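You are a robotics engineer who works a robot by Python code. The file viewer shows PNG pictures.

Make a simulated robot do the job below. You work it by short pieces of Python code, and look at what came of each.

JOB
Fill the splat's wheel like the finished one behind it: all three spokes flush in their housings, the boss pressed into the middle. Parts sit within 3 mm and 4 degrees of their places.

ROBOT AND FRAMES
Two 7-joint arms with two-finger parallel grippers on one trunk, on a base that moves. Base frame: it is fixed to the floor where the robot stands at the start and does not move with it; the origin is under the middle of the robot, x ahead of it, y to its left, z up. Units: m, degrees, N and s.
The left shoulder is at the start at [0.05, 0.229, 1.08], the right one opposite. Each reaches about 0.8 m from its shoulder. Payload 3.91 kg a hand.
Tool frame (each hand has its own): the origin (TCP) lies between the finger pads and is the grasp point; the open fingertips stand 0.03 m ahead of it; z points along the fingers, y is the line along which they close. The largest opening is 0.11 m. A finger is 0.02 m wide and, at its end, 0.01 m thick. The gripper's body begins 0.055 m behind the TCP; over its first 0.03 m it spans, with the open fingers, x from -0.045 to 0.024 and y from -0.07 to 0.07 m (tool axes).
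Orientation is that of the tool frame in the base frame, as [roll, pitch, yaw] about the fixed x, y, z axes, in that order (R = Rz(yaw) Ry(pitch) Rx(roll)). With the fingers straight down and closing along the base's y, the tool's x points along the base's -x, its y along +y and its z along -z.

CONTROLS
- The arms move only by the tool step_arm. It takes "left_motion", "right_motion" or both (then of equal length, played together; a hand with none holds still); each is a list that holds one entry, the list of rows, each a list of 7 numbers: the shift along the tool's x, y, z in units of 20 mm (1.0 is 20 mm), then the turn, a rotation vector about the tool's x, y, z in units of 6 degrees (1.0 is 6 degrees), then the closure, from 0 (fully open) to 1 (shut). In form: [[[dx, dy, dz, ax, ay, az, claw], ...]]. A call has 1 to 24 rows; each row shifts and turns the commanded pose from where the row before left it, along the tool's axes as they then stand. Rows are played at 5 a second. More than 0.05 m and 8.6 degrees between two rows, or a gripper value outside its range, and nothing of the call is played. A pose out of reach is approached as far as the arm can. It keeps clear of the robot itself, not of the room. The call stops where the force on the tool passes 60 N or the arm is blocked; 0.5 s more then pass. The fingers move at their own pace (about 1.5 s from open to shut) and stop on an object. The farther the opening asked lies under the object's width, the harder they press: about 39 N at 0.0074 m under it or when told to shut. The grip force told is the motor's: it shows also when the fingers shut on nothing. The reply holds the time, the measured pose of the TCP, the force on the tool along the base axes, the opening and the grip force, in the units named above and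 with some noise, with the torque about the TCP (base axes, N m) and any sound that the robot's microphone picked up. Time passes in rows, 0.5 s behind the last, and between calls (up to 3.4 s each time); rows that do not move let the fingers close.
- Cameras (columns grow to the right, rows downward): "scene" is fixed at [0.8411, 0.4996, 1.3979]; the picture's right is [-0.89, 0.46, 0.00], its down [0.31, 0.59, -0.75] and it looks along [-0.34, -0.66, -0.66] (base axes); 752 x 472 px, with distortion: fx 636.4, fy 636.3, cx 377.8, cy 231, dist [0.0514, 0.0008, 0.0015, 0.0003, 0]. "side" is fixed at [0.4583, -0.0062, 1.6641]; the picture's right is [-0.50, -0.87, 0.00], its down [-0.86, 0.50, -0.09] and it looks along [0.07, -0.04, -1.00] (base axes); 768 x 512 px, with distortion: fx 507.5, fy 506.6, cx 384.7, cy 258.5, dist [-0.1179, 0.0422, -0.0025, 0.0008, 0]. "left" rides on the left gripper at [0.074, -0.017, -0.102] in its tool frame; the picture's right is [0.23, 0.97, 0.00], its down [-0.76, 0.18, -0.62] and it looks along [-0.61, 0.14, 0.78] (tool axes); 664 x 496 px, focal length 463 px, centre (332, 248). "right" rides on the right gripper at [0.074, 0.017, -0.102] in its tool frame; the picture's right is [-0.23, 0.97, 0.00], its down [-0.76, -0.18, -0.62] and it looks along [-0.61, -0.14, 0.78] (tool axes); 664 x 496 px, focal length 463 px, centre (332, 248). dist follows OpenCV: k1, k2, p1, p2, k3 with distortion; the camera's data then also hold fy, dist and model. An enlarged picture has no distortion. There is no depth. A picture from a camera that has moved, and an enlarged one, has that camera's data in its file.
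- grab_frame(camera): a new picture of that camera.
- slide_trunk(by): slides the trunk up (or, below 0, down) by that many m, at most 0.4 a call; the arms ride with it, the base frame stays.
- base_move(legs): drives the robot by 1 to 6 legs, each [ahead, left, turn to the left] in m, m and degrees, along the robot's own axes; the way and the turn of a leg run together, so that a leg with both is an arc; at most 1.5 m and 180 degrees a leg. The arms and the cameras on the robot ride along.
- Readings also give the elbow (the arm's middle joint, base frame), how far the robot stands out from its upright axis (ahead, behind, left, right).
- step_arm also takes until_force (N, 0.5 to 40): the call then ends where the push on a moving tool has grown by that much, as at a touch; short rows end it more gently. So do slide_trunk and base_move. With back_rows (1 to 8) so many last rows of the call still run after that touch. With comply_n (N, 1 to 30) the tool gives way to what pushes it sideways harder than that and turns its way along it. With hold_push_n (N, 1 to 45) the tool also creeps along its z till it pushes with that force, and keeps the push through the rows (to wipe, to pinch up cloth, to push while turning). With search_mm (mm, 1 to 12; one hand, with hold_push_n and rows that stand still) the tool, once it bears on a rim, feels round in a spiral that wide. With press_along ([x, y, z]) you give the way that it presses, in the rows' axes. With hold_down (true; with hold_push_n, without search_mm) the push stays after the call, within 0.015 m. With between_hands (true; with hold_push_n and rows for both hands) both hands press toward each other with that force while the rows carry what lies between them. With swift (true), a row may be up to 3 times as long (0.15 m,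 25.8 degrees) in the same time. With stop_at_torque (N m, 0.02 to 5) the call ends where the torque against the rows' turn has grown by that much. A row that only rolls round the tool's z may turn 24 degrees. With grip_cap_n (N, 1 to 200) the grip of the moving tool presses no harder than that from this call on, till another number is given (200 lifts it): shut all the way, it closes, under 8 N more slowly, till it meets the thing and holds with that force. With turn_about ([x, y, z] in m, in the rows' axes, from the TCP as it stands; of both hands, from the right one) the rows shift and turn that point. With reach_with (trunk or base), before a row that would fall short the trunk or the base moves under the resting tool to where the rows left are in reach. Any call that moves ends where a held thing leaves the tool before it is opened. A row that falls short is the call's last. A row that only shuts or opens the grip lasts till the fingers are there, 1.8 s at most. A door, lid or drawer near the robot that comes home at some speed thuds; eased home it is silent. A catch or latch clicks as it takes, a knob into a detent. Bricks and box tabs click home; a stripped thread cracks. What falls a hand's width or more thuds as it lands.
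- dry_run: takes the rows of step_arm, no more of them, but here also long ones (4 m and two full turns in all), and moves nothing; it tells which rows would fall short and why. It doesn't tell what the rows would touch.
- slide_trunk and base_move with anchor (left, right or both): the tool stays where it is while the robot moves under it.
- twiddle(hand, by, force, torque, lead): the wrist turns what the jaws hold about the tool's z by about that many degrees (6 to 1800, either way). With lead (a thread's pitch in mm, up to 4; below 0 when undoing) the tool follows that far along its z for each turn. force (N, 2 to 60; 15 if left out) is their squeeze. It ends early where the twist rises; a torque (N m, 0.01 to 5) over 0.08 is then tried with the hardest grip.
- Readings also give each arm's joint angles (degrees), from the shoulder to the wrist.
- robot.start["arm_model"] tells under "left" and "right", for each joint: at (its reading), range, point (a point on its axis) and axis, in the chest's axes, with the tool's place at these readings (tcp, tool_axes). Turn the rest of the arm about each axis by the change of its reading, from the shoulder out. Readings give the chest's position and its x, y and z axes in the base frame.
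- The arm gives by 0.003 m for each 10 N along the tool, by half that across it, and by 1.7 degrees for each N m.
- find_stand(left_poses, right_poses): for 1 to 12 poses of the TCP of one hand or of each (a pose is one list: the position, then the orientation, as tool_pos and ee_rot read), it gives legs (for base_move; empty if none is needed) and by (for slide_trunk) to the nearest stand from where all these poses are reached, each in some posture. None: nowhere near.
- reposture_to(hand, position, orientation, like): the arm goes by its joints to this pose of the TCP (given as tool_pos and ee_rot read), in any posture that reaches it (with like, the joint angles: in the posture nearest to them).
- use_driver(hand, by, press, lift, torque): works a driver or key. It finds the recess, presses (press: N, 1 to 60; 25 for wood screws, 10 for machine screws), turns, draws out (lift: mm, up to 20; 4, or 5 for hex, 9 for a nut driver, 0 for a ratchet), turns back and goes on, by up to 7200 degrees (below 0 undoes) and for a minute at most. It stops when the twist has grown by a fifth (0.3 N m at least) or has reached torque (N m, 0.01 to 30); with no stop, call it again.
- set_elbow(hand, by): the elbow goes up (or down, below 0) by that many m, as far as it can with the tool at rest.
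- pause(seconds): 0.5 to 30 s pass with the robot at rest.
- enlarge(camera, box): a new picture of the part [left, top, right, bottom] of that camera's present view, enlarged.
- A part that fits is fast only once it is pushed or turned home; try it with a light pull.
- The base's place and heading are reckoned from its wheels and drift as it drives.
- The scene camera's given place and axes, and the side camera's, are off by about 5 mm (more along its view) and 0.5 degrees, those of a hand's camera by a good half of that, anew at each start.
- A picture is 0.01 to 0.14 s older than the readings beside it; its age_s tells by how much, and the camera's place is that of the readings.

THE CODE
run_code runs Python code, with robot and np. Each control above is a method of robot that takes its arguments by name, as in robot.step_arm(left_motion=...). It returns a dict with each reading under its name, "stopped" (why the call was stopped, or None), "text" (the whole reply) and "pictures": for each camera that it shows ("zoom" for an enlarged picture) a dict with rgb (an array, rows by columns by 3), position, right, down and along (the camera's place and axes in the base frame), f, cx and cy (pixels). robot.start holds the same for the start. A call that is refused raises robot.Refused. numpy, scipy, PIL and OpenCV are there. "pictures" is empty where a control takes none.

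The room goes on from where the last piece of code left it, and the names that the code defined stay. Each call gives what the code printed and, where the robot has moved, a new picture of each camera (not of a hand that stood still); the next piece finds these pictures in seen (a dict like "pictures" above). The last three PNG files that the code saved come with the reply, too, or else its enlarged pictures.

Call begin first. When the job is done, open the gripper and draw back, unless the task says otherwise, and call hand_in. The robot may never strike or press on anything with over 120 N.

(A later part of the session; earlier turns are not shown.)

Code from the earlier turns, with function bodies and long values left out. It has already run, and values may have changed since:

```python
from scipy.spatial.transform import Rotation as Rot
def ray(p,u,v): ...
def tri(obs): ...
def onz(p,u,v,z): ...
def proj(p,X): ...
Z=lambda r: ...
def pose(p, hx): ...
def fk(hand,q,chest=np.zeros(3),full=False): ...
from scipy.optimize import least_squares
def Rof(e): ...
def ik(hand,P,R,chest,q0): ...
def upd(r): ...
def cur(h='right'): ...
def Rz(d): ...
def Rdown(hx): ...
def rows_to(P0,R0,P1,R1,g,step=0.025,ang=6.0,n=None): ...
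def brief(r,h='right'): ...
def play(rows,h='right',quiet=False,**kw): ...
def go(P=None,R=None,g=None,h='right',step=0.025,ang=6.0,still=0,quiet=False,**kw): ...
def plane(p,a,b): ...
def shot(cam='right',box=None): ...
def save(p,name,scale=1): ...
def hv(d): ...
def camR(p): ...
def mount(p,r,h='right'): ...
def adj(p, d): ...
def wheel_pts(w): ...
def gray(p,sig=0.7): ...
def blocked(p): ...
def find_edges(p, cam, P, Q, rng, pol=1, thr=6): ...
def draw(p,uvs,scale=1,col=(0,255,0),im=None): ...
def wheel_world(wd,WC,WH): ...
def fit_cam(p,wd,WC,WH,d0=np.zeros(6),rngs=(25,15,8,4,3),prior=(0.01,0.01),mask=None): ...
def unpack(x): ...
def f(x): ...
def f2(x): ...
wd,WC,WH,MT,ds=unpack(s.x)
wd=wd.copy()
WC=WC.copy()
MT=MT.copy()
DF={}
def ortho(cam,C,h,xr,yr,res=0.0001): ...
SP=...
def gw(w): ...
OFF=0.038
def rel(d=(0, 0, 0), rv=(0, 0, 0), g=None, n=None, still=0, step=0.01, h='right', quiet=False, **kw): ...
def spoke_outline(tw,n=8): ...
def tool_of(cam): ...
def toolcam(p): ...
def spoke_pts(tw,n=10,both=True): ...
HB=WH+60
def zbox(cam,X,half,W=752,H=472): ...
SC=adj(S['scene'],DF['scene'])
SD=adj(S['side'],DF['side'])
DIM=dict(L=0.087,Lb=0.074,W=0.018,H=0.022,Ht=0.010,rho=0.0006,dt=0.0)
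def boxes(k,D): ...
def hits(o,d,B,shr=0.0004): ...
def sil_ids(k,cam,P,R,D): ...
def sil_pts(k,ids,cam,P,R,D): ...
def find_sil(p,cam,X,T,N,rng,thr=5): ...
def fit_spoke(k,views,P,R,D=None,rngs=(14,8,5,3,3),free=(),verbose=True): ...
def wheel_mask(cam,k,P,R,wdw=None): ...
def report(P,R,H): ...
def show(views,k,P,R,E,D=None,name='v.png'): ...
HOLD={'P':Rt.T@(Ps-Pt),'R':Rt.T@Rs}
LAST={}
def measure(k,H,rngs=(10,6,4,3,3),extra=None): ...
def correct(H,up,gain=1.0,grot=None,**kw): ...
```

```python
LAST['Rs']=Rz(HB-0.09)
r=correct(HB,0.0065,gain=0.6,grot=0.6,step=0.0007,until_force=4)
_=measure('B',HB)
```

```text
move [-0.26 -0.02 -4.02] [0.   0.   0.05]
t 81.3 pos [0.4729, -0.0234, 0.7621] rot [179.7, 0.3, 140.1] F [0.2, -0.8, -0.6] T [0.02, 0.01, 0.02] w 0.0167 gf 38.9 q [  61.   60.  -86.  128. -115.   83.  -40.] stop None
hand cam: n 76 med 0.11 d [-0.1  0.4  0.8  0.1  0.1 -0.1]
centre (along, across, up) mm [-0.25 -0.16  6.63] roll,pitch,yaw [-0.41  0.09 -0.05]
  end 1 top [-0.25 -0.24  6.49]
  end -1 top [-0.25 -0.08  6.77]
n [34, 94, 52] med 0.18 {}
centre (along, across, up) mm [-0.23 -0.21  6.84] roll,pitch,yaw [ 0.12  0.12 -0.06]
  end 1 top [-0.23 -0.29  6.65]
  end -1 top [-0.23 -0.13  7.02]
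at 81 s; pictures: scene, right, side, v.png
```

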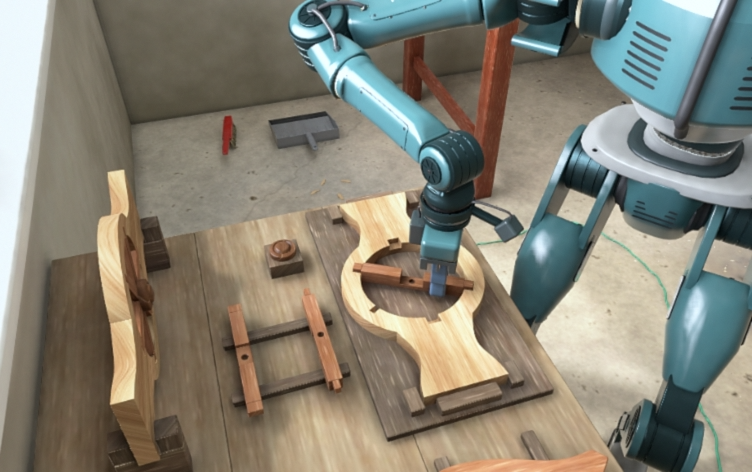

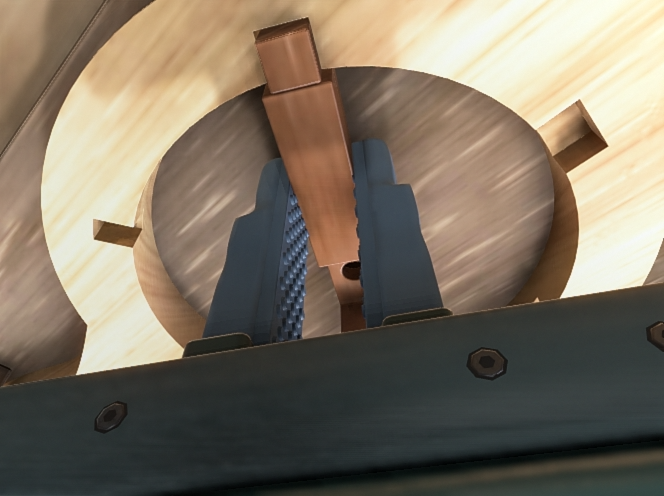

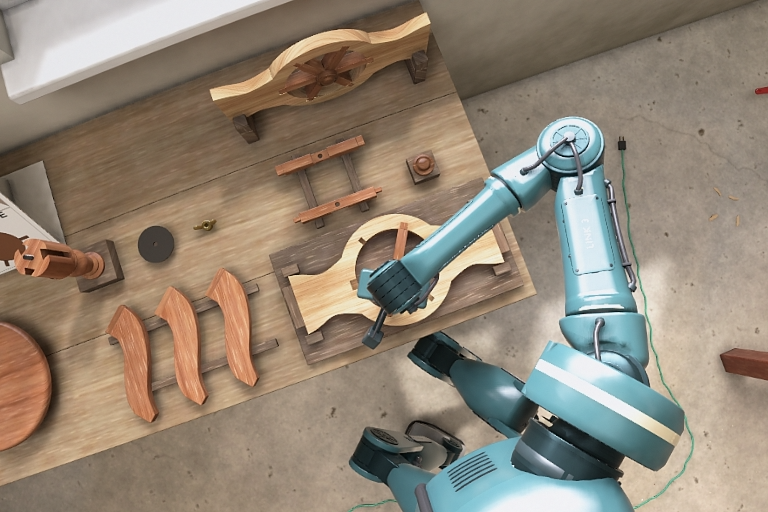

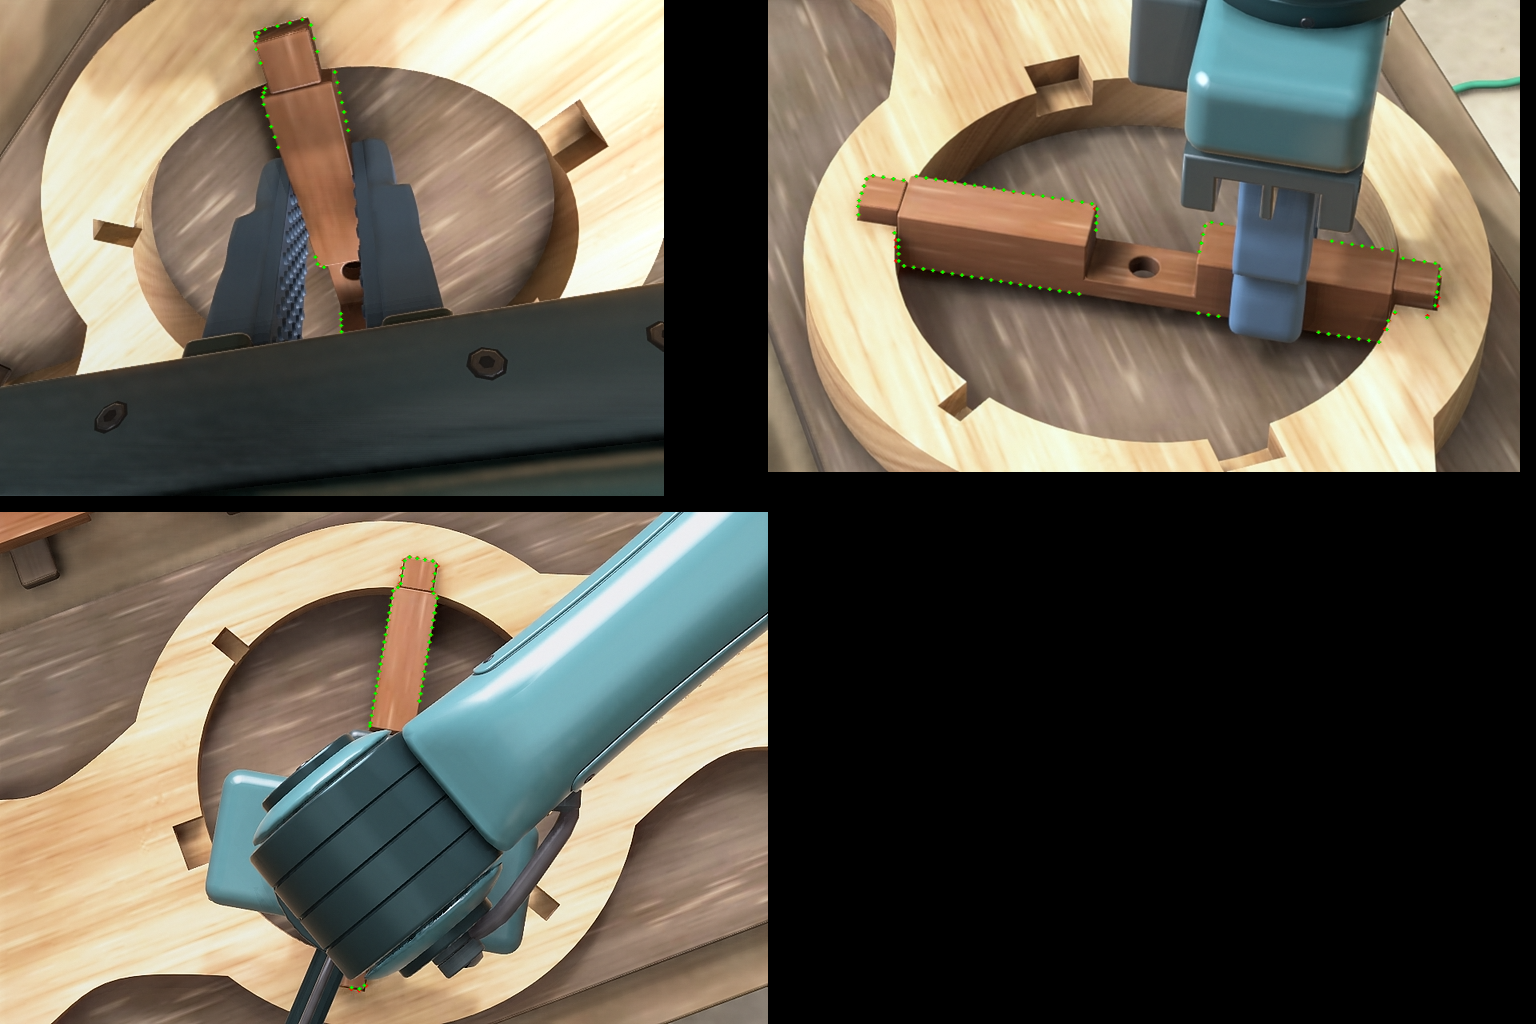

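```python
r=rel([0,0,-0.0095],step=0.0007,until_force=7)
print([l for l in r['text'].split('\n') if 'sound' in l or 'hear' in l or 'click' in l])
_=measure('B',HB)
```

```text
t 84.8 pos [0.4718, -0.0247, 0.7554] rot [179.8, 0.2, 140.5] F [-0.6, 0.2, 0.2] T [0.0, 0.03, -0.06] w 0.0167 gf 39.0 q [  61.   59.  -86.  128. -116.   82.  -41.] stop stopped in row 14 (right hand): the force on the tool changed by as much as was asked; the commanded pose now lies on the row's line, as far along as the tool got
[]
hand cam: n 74 med 0.11 d [ 0.3 -0.6  1.5 -0.9 -3.1 -1.8]
centre (along, across, up) mm [-0.31 -0.03  0.18] roll,pitch,yaw [-0.36  0.03  0.25]
  end 1 top [-0.31  0.35  0.13]
  end -1 top [-0.31 -0.4   0.23]
n [32, 83, 60] med 0.21 {}
centre (along, across, up) mm [-0.68  0.04  0.04] roll,pitch,yaw [-0.18  0.08  0.27]
  end 1 top [-0.68  0.45 -0.08]
  end -1 top [-0.67 -0.37  0.17]
at 85 s; pictures: scene, right, side, v.png
```

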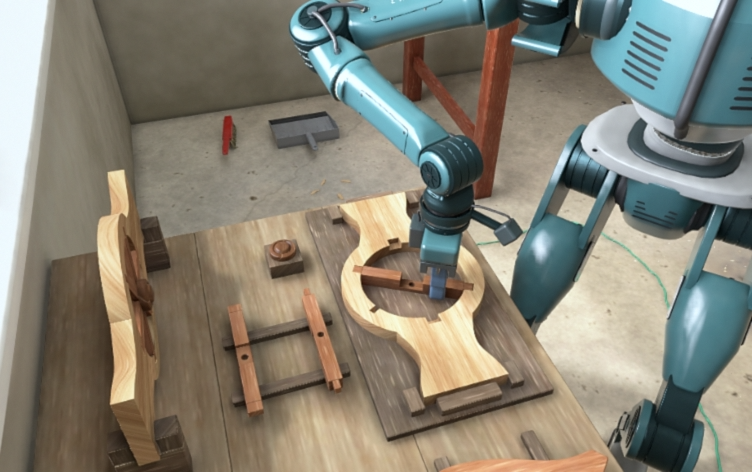

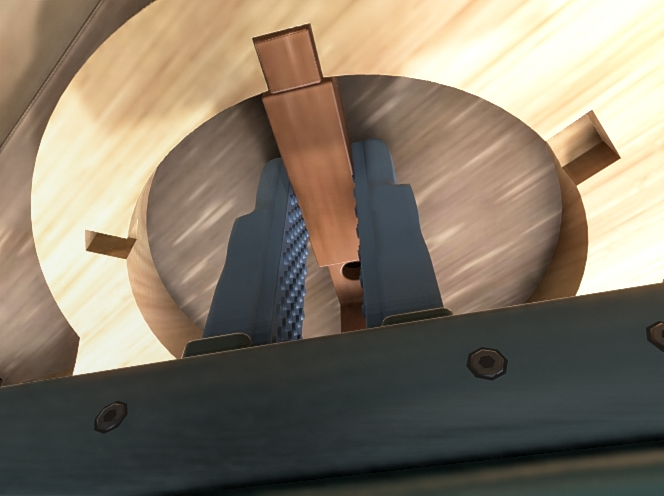

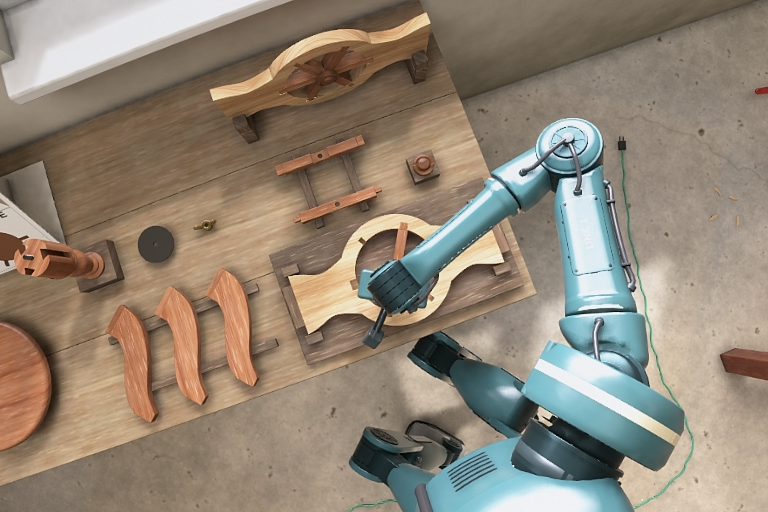

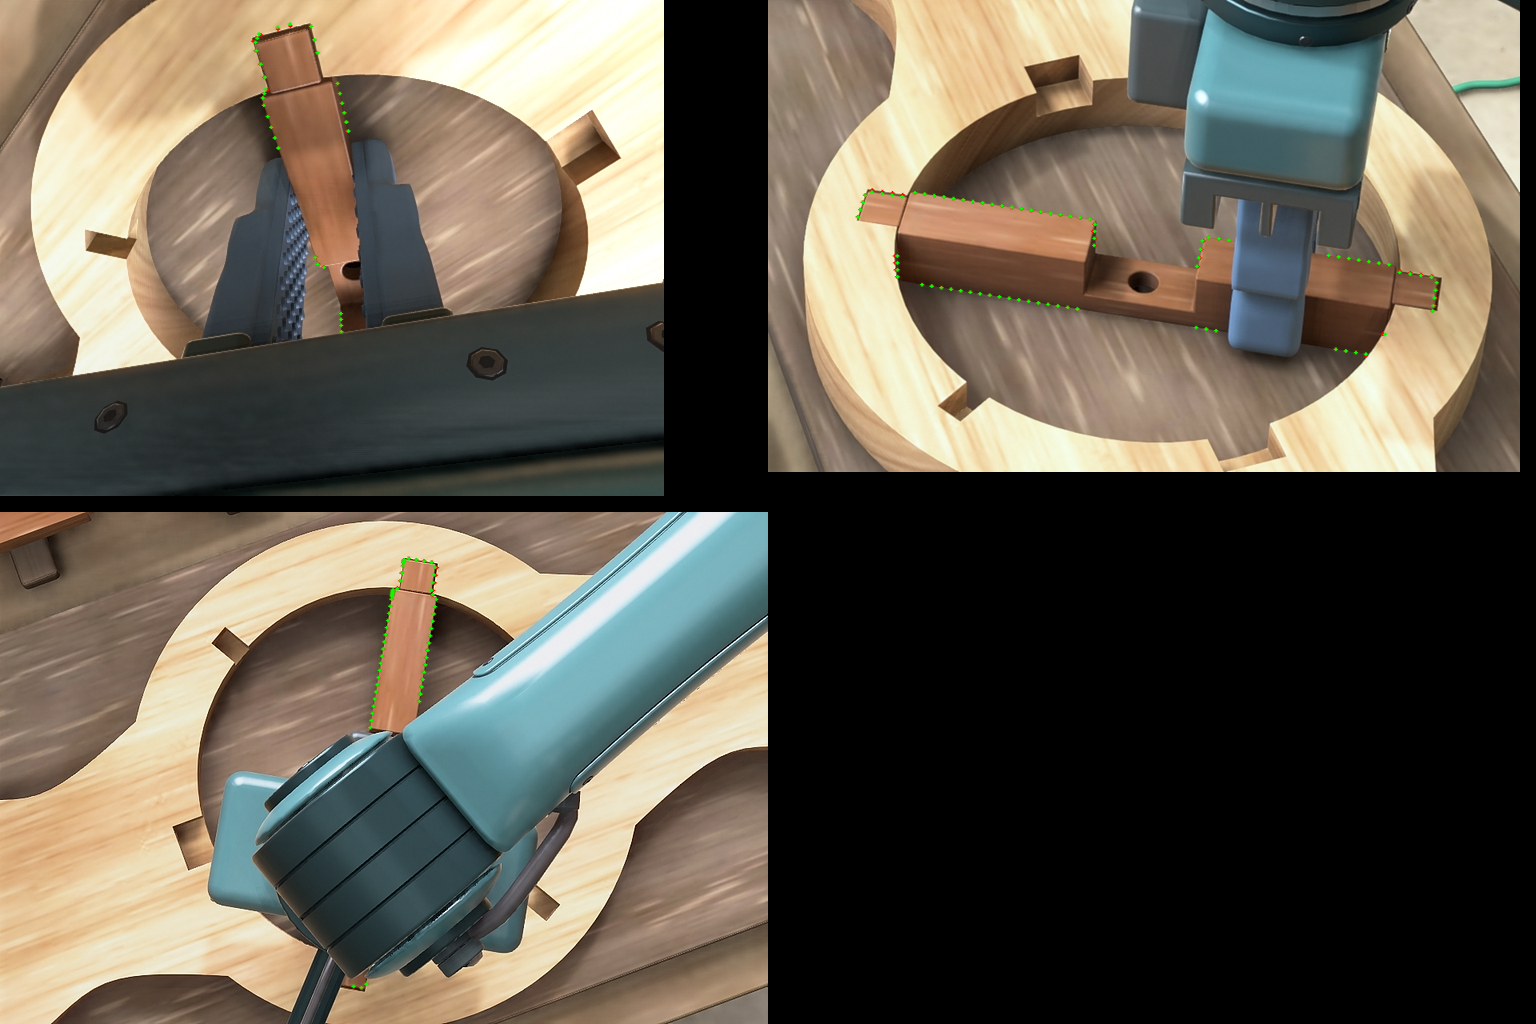

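```python
r=play([[0,0,0,0,0,0,gw(0.030)]]*2)
r=rel([0,0,0.06],step=0.01)
Tg=SP['A']+hv(80.2)*OFF
r=go([Tg[0],Tg[1],0.815],Rdown(80.2),g=gw(0.036),step=0.02,ang=5)
r=go([Tg[0],Tg[1],0.785],Rdown(80.2),step=0.008,still=2)
def rack_fit(ks):
    p=shot('right');d=MT.copy()
    for rng in (10,6,4,3):
        E=[]
        for k in ks:
            cam=adj(p,d);ids=sil_ids(k,cam,SP[k],Rz(80.2),DIM);X,T_,N=sil_pts(k,ids,cam,SP[k],Rz(80.2),DIM)
            e,n,ok=find_sil(p,cam,X,T_,N,rng);E.append((X[ok],e[ok],n[ok]))
        X,e,n=[np.vstack(x) for x in zip(*E)]
        s=least_squares(lambda x:np.r_[((proj(adj(p,x),X)-e)*n).sum(1),(x-MT)[:3]/0.002,(x-MT)[3:]/0.002],d,loss='cauchy',f_scale=max(.5,rng/5),x_scale=1e-3);d=s.x
    print('n',len(X),'med',np.median(np.abs(s.fun)).round(2),((d-MT)*1000).round(1))
    save(draw(p,proj(adj(p,d),X),1),'v.png')
    return tool_of(adj(p,d))
Pt,Rt=rack_fit('AC');print(Pt,Rot.from_matrix(Rt).as_euler('xyz',degrees=True),(Tg-Pt)*1000)
sB=shot('scene',zbox(SC,WC,78));save(sB,'a.png')
```

```text
t 85.5 pos [0.4734, -0.0243, 0.7554] rot [179.8, 0.2, 140.5] F [0.7, -0.1, 0.1] T [0.01, 0.01, -0.01] w 0.0299 gf 0.1 q [  61.   60.  -86.  128. -115.   82.  -41.] stop None
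t 87.1 pos [0.4718, -0.0239, 0.8154] rot [179.7, 0.2, 140.5] F [0.8, 1.1, 0.1] T [-0.02, 0.02, 0.03] w 0.0299 gf 0.1 q [  67.   61.  -81.  132. -106.   89.  -40.] stop None
t 90.6 pos [0.7659, 0.0076, 0.814] rot [-179.7, 0.2, 80.2] F [-0.3, 0.1, 0.8] T [-0.02, -0.02, 0.03] w 0.0356 gf 0.1 q [  76.   37.  -76.   54. -102.   88.  -34.] stop None
t 91.8 pos [0.7668, 0.0052, 0.7835] rot [179.9, -0.3, 80.2] F [-0.2, -0.7, 0.5] T [-0.01, 0.0, -0.03] w 0.0356 gf 0.0 q [  73.   36.  -77.   53. -102.   84.  -34.] stop None
n 113 med 0.13 [1.2 0.1 1.  0.5 4.1 3.3]
[0.7679 0.0062 0.7838] [179.6605  -0.079   80.2181] [ -1.7579   0.6667 -41.2138]
at 92 s; pictures: scene, right, side, v.png, a.png
```

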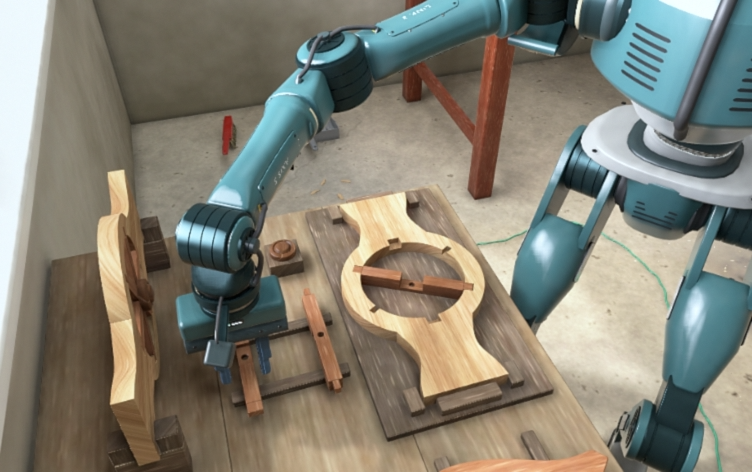

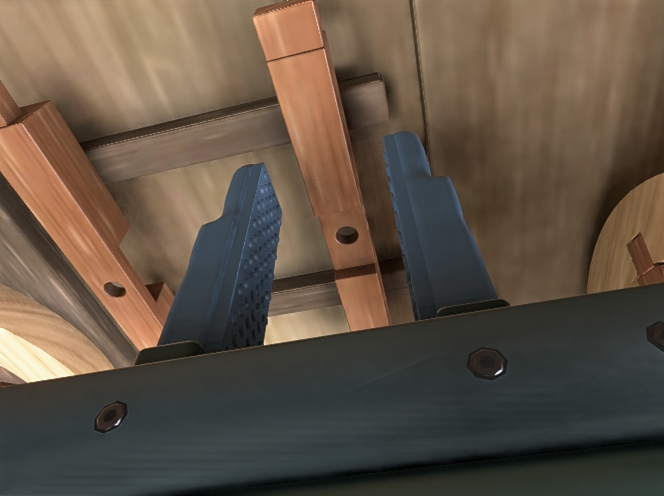

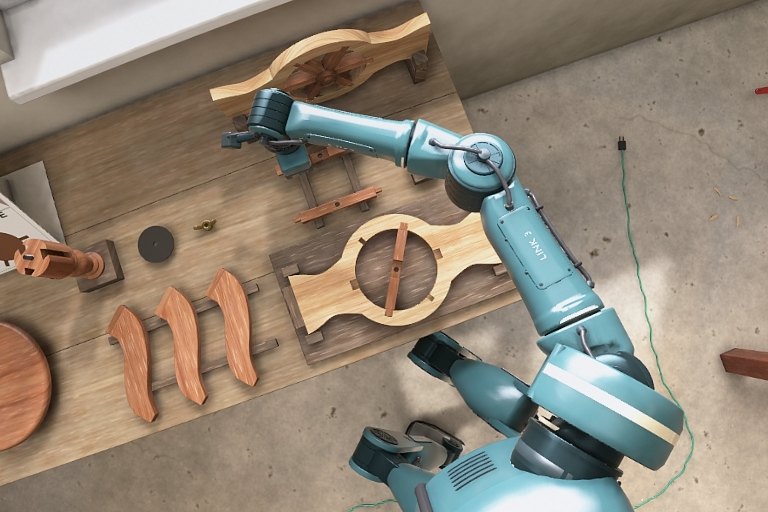

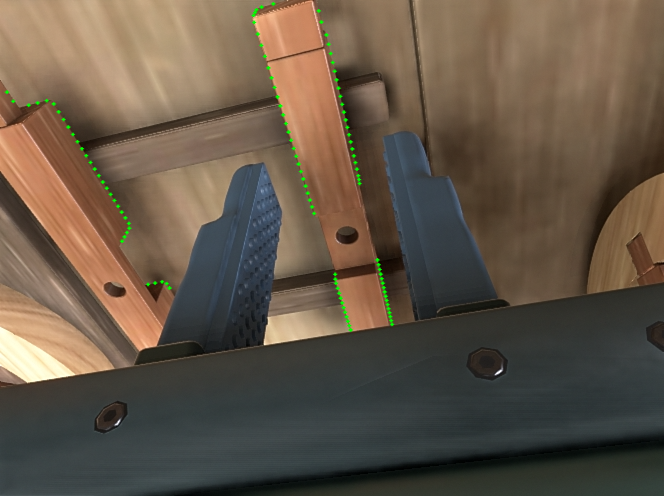

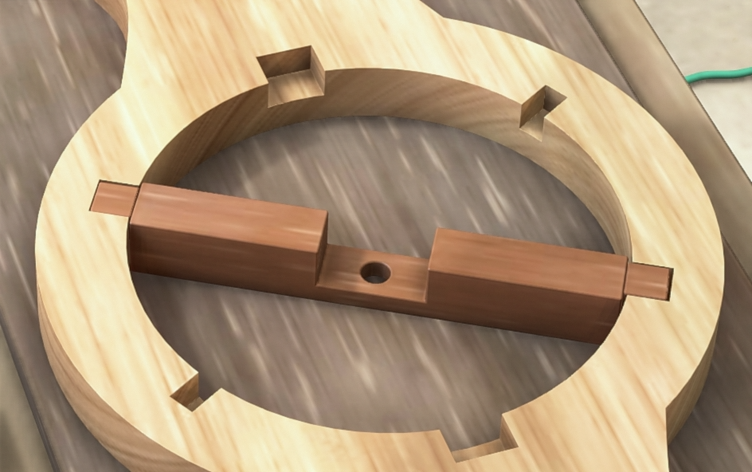

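```python
want=Tg+[0,0,0.015]
r=rel((want-Pt)*[0.8,0.8,1],rv=np.degrees(Rot.from_matrix(Rdown(80.2)@Rt.T).as_rotvec())*0.6,step=0.004,until_force=6)
Pt,Rt=rack_fit('AC');print(Pt,Rot.from_matrix(Rt).as_euler('xyz',degrees=True),Rz(80.2).T@(want-Pt)*1000)
if not r['stopped'] and np.linalg.norm(want-Pt)<0.003:
    HOLD['P']=Rt.T@(SP['A']-Pt);HOLD['P'][1]=0;HOLD['R']=np.diag([1,-1,-1.]);print(HOLD['P'])
    r=play([[0,0,0,0,0,0,gw(0.022)]])
    r=play([[0,0,0,0,0,0,1.0]]*3)
    r=rel([0,0,0.012],step=0.003)
    r=rel([0,0,0.045],step=0.01)
```

```text
t 93.6 pos [0.7645, 0.0064, 0.758] rot [179.9, -0.2, 80.2] F [0.4, 0.1, 0.0] T [0.01, 0.0, 0.01] w 0.0356 gf 0.1 q [  71.   35.  -77.   51. -103.   82.  -35.] stop None
n 92 med 0.19 [-2.9  5.7 -5.  17.1 32.5 26.2]
[0.7667 0.0072 0.763 ] [177.422   -0.5021  80.1034] [-0.4666  0.4808 -5.4452]
at 94 s; pictures: scene, right, side, v.png
```

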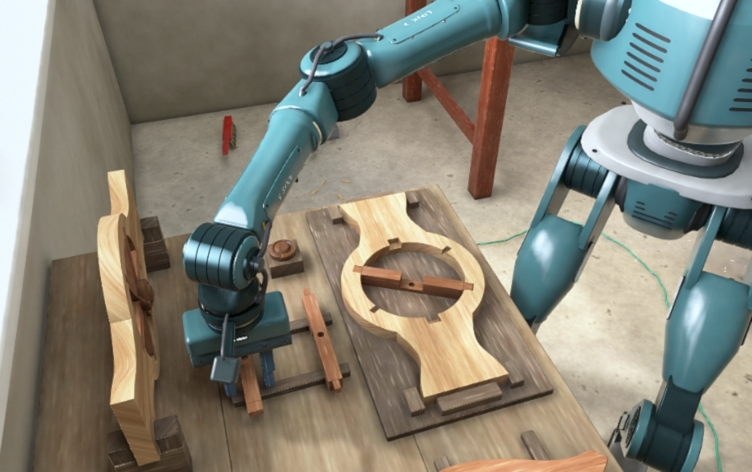

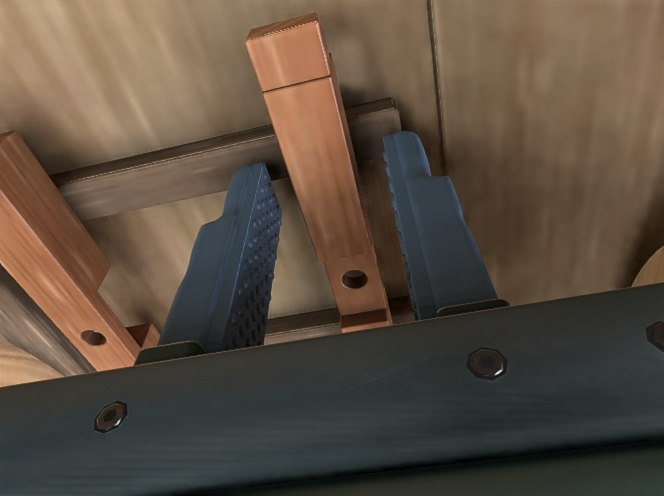

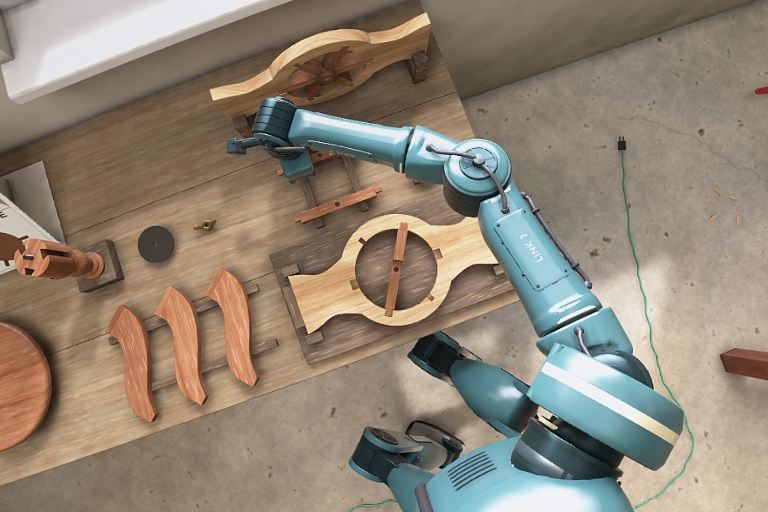

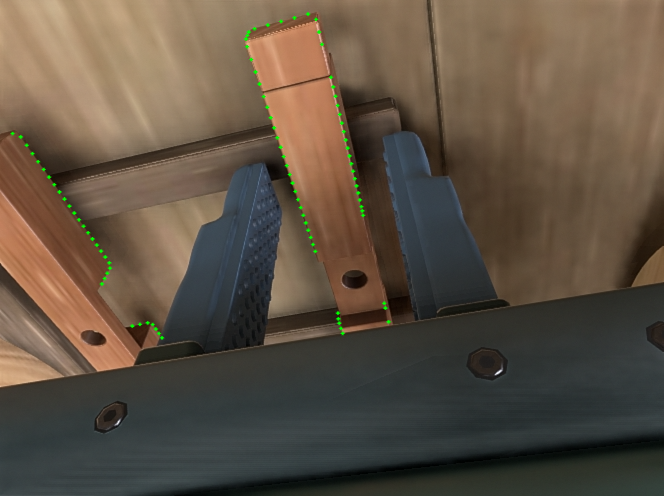

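```python
r=play([[0,0,0,0,0,0,gw(0.022)]])
r=play([[0,0,0,0,0,0,1.0]]*3)
pA1=shot('right')
r=rel([0,0,0.012],step=0.003)
r=rel([0,0,0.045],step=0.01)
HA=WH
Tg=WC+hv(HA)*OFF
r=go([Tg[0],Tg[1],0.815],Rdown(HA),step=0.02,ang=5)
r=go([Tg[0],Tg[1],0.787],Rdown(HA),step=0.007,still=2)
HOLD['P']=np.array([-OFF,0,0.014]);HOLD['R']=np.diag([1,-1,-1.])
# keep the wheel edge points that the seated spoke hides out of the camera fit
def seated_mask(hs):
    Pw,_=wheel_world(wd,WC,WH);m=np.ones(len(Pw),bool)
    for h in hs: m&=np.abs((Pw-WC)@hv(h+90))>0.02
    return m
_=measure('A',HA,extra=seated_mask([HB]))
```

```text
t 94.2 pos [0.7645, 0.0062, 0.7584] rot [-179.9, 0.1, 80.1] F [0.2, 0.5, 0.4] T [-0.02, 0.02, 0.01] w 0.0215 gf 0.0 q [  71.   35.  -77.   51. -103.   82.  -35.] stop None
t 95.2 pos [0.7645, 0.0062, 0.7583] rot [-179.9, 0.1, 80.1] F [-0.3, 0.7, -0.4] T [-0.01, 0.01, -0.02] w 0.0172 gf 39.0 q [  71.   35.  -77.   51. -103.   82.  -35.] stop None
t 96.4 pos [0.7658, 0.0053, 0.7704] rot [-179.9, 0.1, 80.1] F [0.2, -0.1, 0.6] T [0.02, 0.0, 0.02] w 0.0168 gf 39.0 q [  72.   36.  -77.   52. -103.   83.  -35.] stop None
t 97.7 pos [0.7648, 0.0073, 0.8156] rot [-179.9, 0.1, 80.1] F [-0.4, -0.1, -0.2] T [-0.01, -0.01, 0.04] w 0.0168 gf 38.7 q [  76.   38.  -76.   56. -102.   88.  -33.] stop None
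t 100.7 pos [0.5068, -0.0117, 0.8158] rot [180.0, 0.1, 80.1] F [-0.1, 0.1, -0.4] T [-0.03, 0.01, 0.01] w 0.0168 gf 38.7 q [  66.   58.  -77.  124. -105.   91.   14.] stop None
t 102.2 pos [0.5102, -0.0098, 0.7847] rot [-179.9, 0.1, 80.1] F [0.0, 0.7, 0.1] T [0.01, -0.02, -0.01] w 0.0168 gf 38.9 q [  62.   58.  -79.  122. -109.   87.   13.] stop None
hand cam: n 66 med 0.1 d [-0.3 -0.2  0.3  0.7 -0.2  0.2]
centre (along, across, up) mm [ 0.85 -2.53 28.17] roll,pitch,yaw [ 0.1   0.09 -0.07]
  end 1 top [ 0.85 -2.64 28.03]
  end -1 top [ 0.85 -2.43 28.31]
n [35, 33, 40] med 0.3 {}
centre (along, across, up) mm [ 1.8  -2.96 29.24] roll,pitch,yaw [0.42 1.08 0.28]
  end 1 top [ 1.78 -2.52 27.6 ]
  end -1 top [ 1.81 -3.39 30.87]
at 102 s; pictures: scene, right, side, v.png
```

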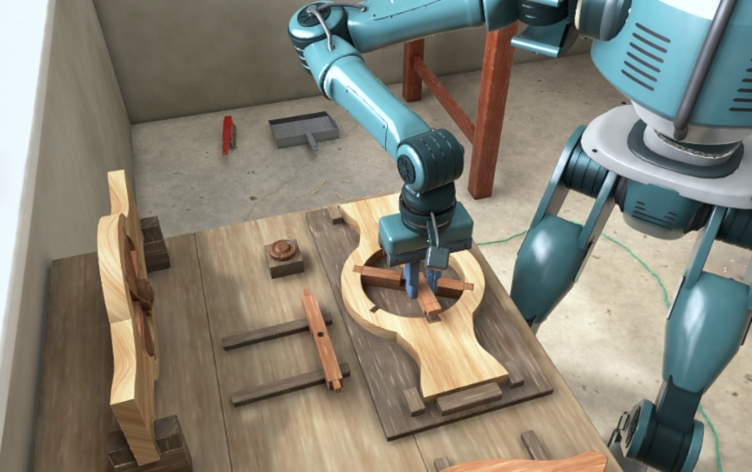

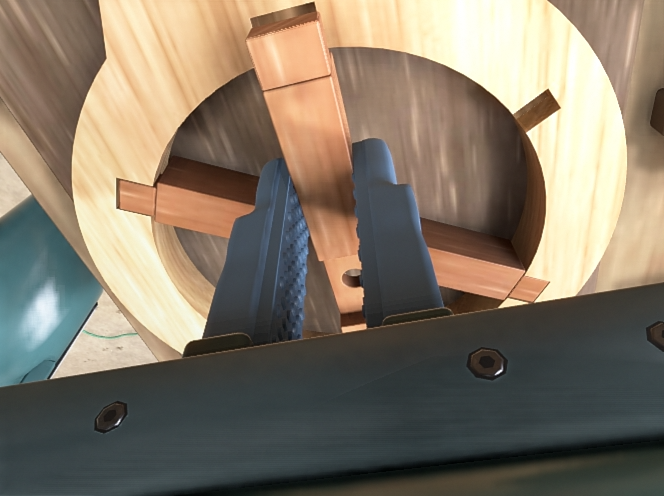

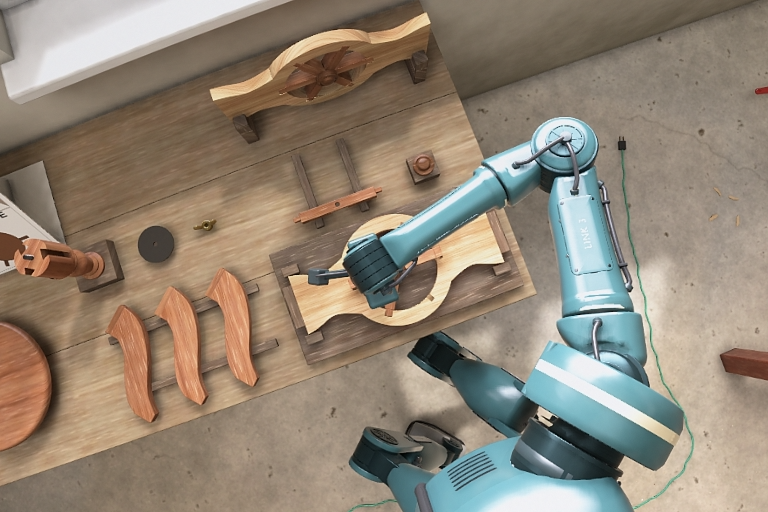

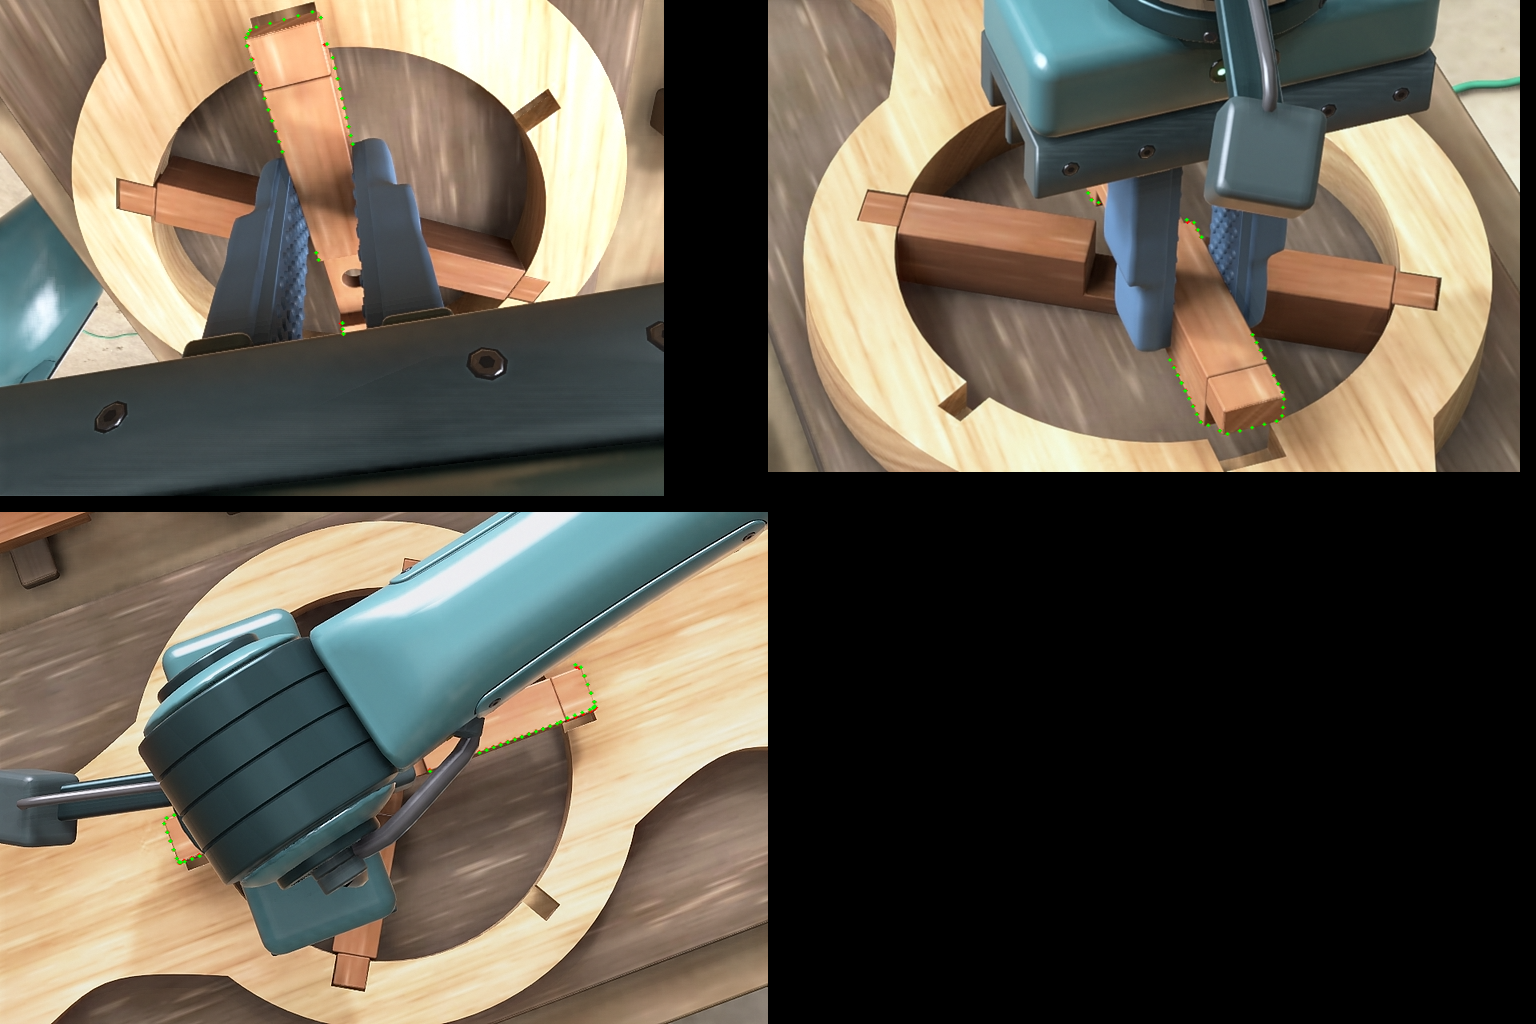

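```python
def fit_spoke(k,views,P,R,D=None,rngs=(14,8,5,3,3),free=(),verbose=True,sr=0.003,sp=0.002):
    D=dict(DIM if D is None else D);Pa,Ra=P.copy(),R.copy()
    for rng in rngs:
        E=[]
        for p,cam in views:
            ids=sil_ids(k,cam,P,R,D);e,n,ok=find_sil(p,cam,*sil_pts(k,ids,cam,P,R,D),rng)
            E.append(([q for q,o in zip(ids,ok) if o],e[ok],n[ok]))
        fr=free if rng<=5 else ();fs=max(0.5,rng/5)
        def un(x):
            D2=dict(D)
            for i,nm in enumerate(fr): D2[nm]=D[nm]+x[6+i]
            return P+x[:3],Rot.from_rotvec(x[3:6]).as_matrix()@R,D2
        def res(x):
            P2,R2,D2=un(x)
            return np.concatenate([((proj(cam,sil_pts(k,ids,cam,P2,R2,D2)[0])-e)*n).sum(1) for (p,cam),(ids,e,n) in zip(views,E) if len(ids)])
        def f(x):
            P2,R2,D2=un(x);r_=res(x)/fs
            return np.r_[np.sign(r_)*np.sqrt(np.log1p(r_**2))*0.5,(P2-Pa)/sp,Rot.from_matrix(R2@Ra.T).as_rotvec()/sr,x[6:]/0.001]
        s=least_squares(f,np.zeros(6+len(fr)),x_scale=1e-3);rr=res(s.x);P,R,D=un(s.x)
    if verbose: print('n',[len(e[0]) for e in E],'med',np.median(np.abs(rr)).round(2),{n:round(D[n]*1000,2) for n in free})
    return P,R,D,E
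h1,ch=LAST['views'][0];Pt,Rt=LAST['Pt'],LAST['Rt']
hz=shot('right',[210,0,390,135])
for k_ in ('position','right','down','along'): hz[k_]=ch[k_]
t2=shot('side',zbox(SD,WC+[0,0,0.02],64,768,512));s2=shot('scene',zbox(SC,WC+hv(HA)*0.05+[0,0,0.01],63))
views=[(h1,ch),(hz,hz),(s2,adj(s2,DF['scene'])),(t2,adj(t2,DF['side']))]
Ps=Pt+Rt@(HOLD['P']+[0.0006,0,0.0005]);Rs=Rt@HOLD['R']
Ps,Rs,D,E=fit_spoke('A',views,Ps,Rs,rngs=(8,5,4,3,3),free=('dt',));report(Ps,Rs,HA);show(views,'A',Ps,Rs,E,D)
print(Rt.T@(Ps-Pt),Rot.from_matrix(Rt.T@Rs).as_euler('xyz',degrees=True))
```

```text
n [36, 27, 35, 46] med 0.41 {'dt': np.float64(-0.15)}
centre (along, across, up) mm [ 1.58 -2.6  28.19] roll,pitch,yaw [ 0.16  0.15 -0.03]
  end 1 top [ 1.58 -2.65 27.96]
  end -1 top [ 1.58 -2.56 28.41]
[-0.0373  0.0001  0.014 ] [-179.946    -0.0569   -0.0419]
at 102 s; pictures: v.png
```

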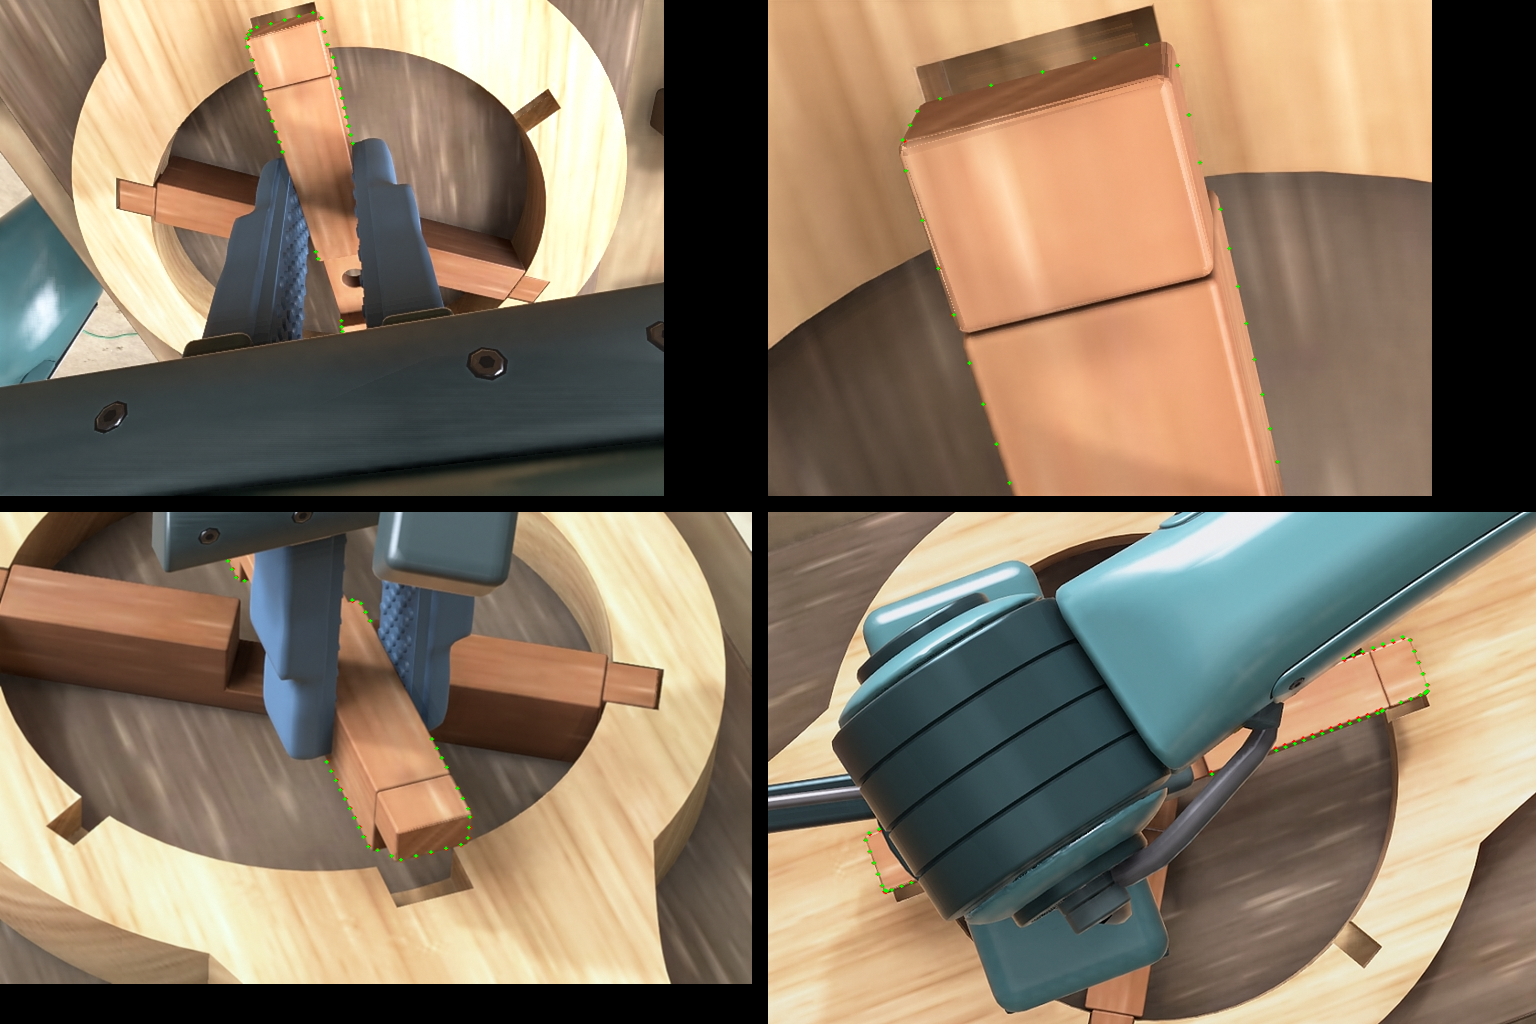

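```python
HOLD['P']=Rt.T@(Ps-Pt);HOLD['R']=Rt.T@Rs;LAST.update(Ps=Ps,Rs=Rs)
def measure(k,H,rngs=(6,4,3,3),extra=None,sr=0.0015,sp=0.0005):
    h1=shot('right');hz=shot('right',[210,0,390,135]);s1=shot('scene',zbox(SC,WC+hv(WH)*0.012,78));t1=shot('side',zbox(SD,WC+[0,0,0.01],80,768,512))
    Pt,Rt=tool_of(adj(h1,MT));Ps=Pt+Rt@HOLD['P'];Rs=Rt@HOLD['R']
    mk=wheel_mask(adj(h1,MT),k,Ps,Rs)
    if extra is not None: mk&=extra
    d,E,m=fit_cam(h1,wd,WC,WH,d0=MT,rngs=(12,8,5,3,3),prior=(0.002,0.003),mask=mk)
    ch=adj(h1,d);Pt,Rt=tool_of(ch);Ps=Pt+Rt@HOLD['P'];Rs=Rt@HOLD['R']
    for k_ in ('position','right','down','along'): hz[k_]=ch[k_]
    print('hand cam: n',E[2].sum(),'med',round(m,2),'d',((d-MT)*1000).round(1));report(Ps,Rs,H)
    views=[(h1,ch),(hz,hz),(s1,adj(s1,DF['scene'])),(t1,adj(t1,DF['side']))]
    Ps,Rs,D,E=fit_spoke(k,views,Ps,Rs,rngs=rngs,sr=sr,sp=sp);report(Ps,Rs,H);show(views,k,Ps,Rs,E)
    LAST.update(Ps=Ps,Rs=Rs,Pt=Pt,Rt=Rt,views=views)
    return Ps,Rs,Pt,Rt
r=correct(HA,0.0245,gain=0.75,grot=0.3,n=4,still=2)
_=measure('A',HA,extra=seated_mask([HB]))
```

```text
move [-2.14 -0.85 -3.66] [ 0.04 -0.05  0.01]
t 103.5 pos [0.5077, -0.0096, 0.7812] rot [-179.9, 0.1, 80.1] F [-1.0, -0.4, -0.6] T [-0.01, -0.04, -0.01] w 0.0168 gf 38.9 q [  62.   58.  -79.  122. -109.   87.   14.] stop None
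hand cam: n 66 med 0.09 d [-0.5  1.   1.4  0.2 -0.7  0.5]
centre (along, across, up) mm [ 1.08 -0.29 24.52] roll,pitch,yaw [ 0.15  0.12 -0.02]
  end 1 top [ 1.08 -0.33 24.34]
  end -1 top [ 1.08 -0.26 24.7 ]
n [34, 27, 35, 45] med 0.4 {}
centre (along, across, up) mm [ 1.06 -0.32 24.43] roll,pitch,yaw [0.17 0.13 0.  ]
  end 1 top [ 1.06 -0.32 24.23]
  end -1 top [ 1.06 -0.32 24.62]
at 104 s; pictures: scene, right, side, v.png
```

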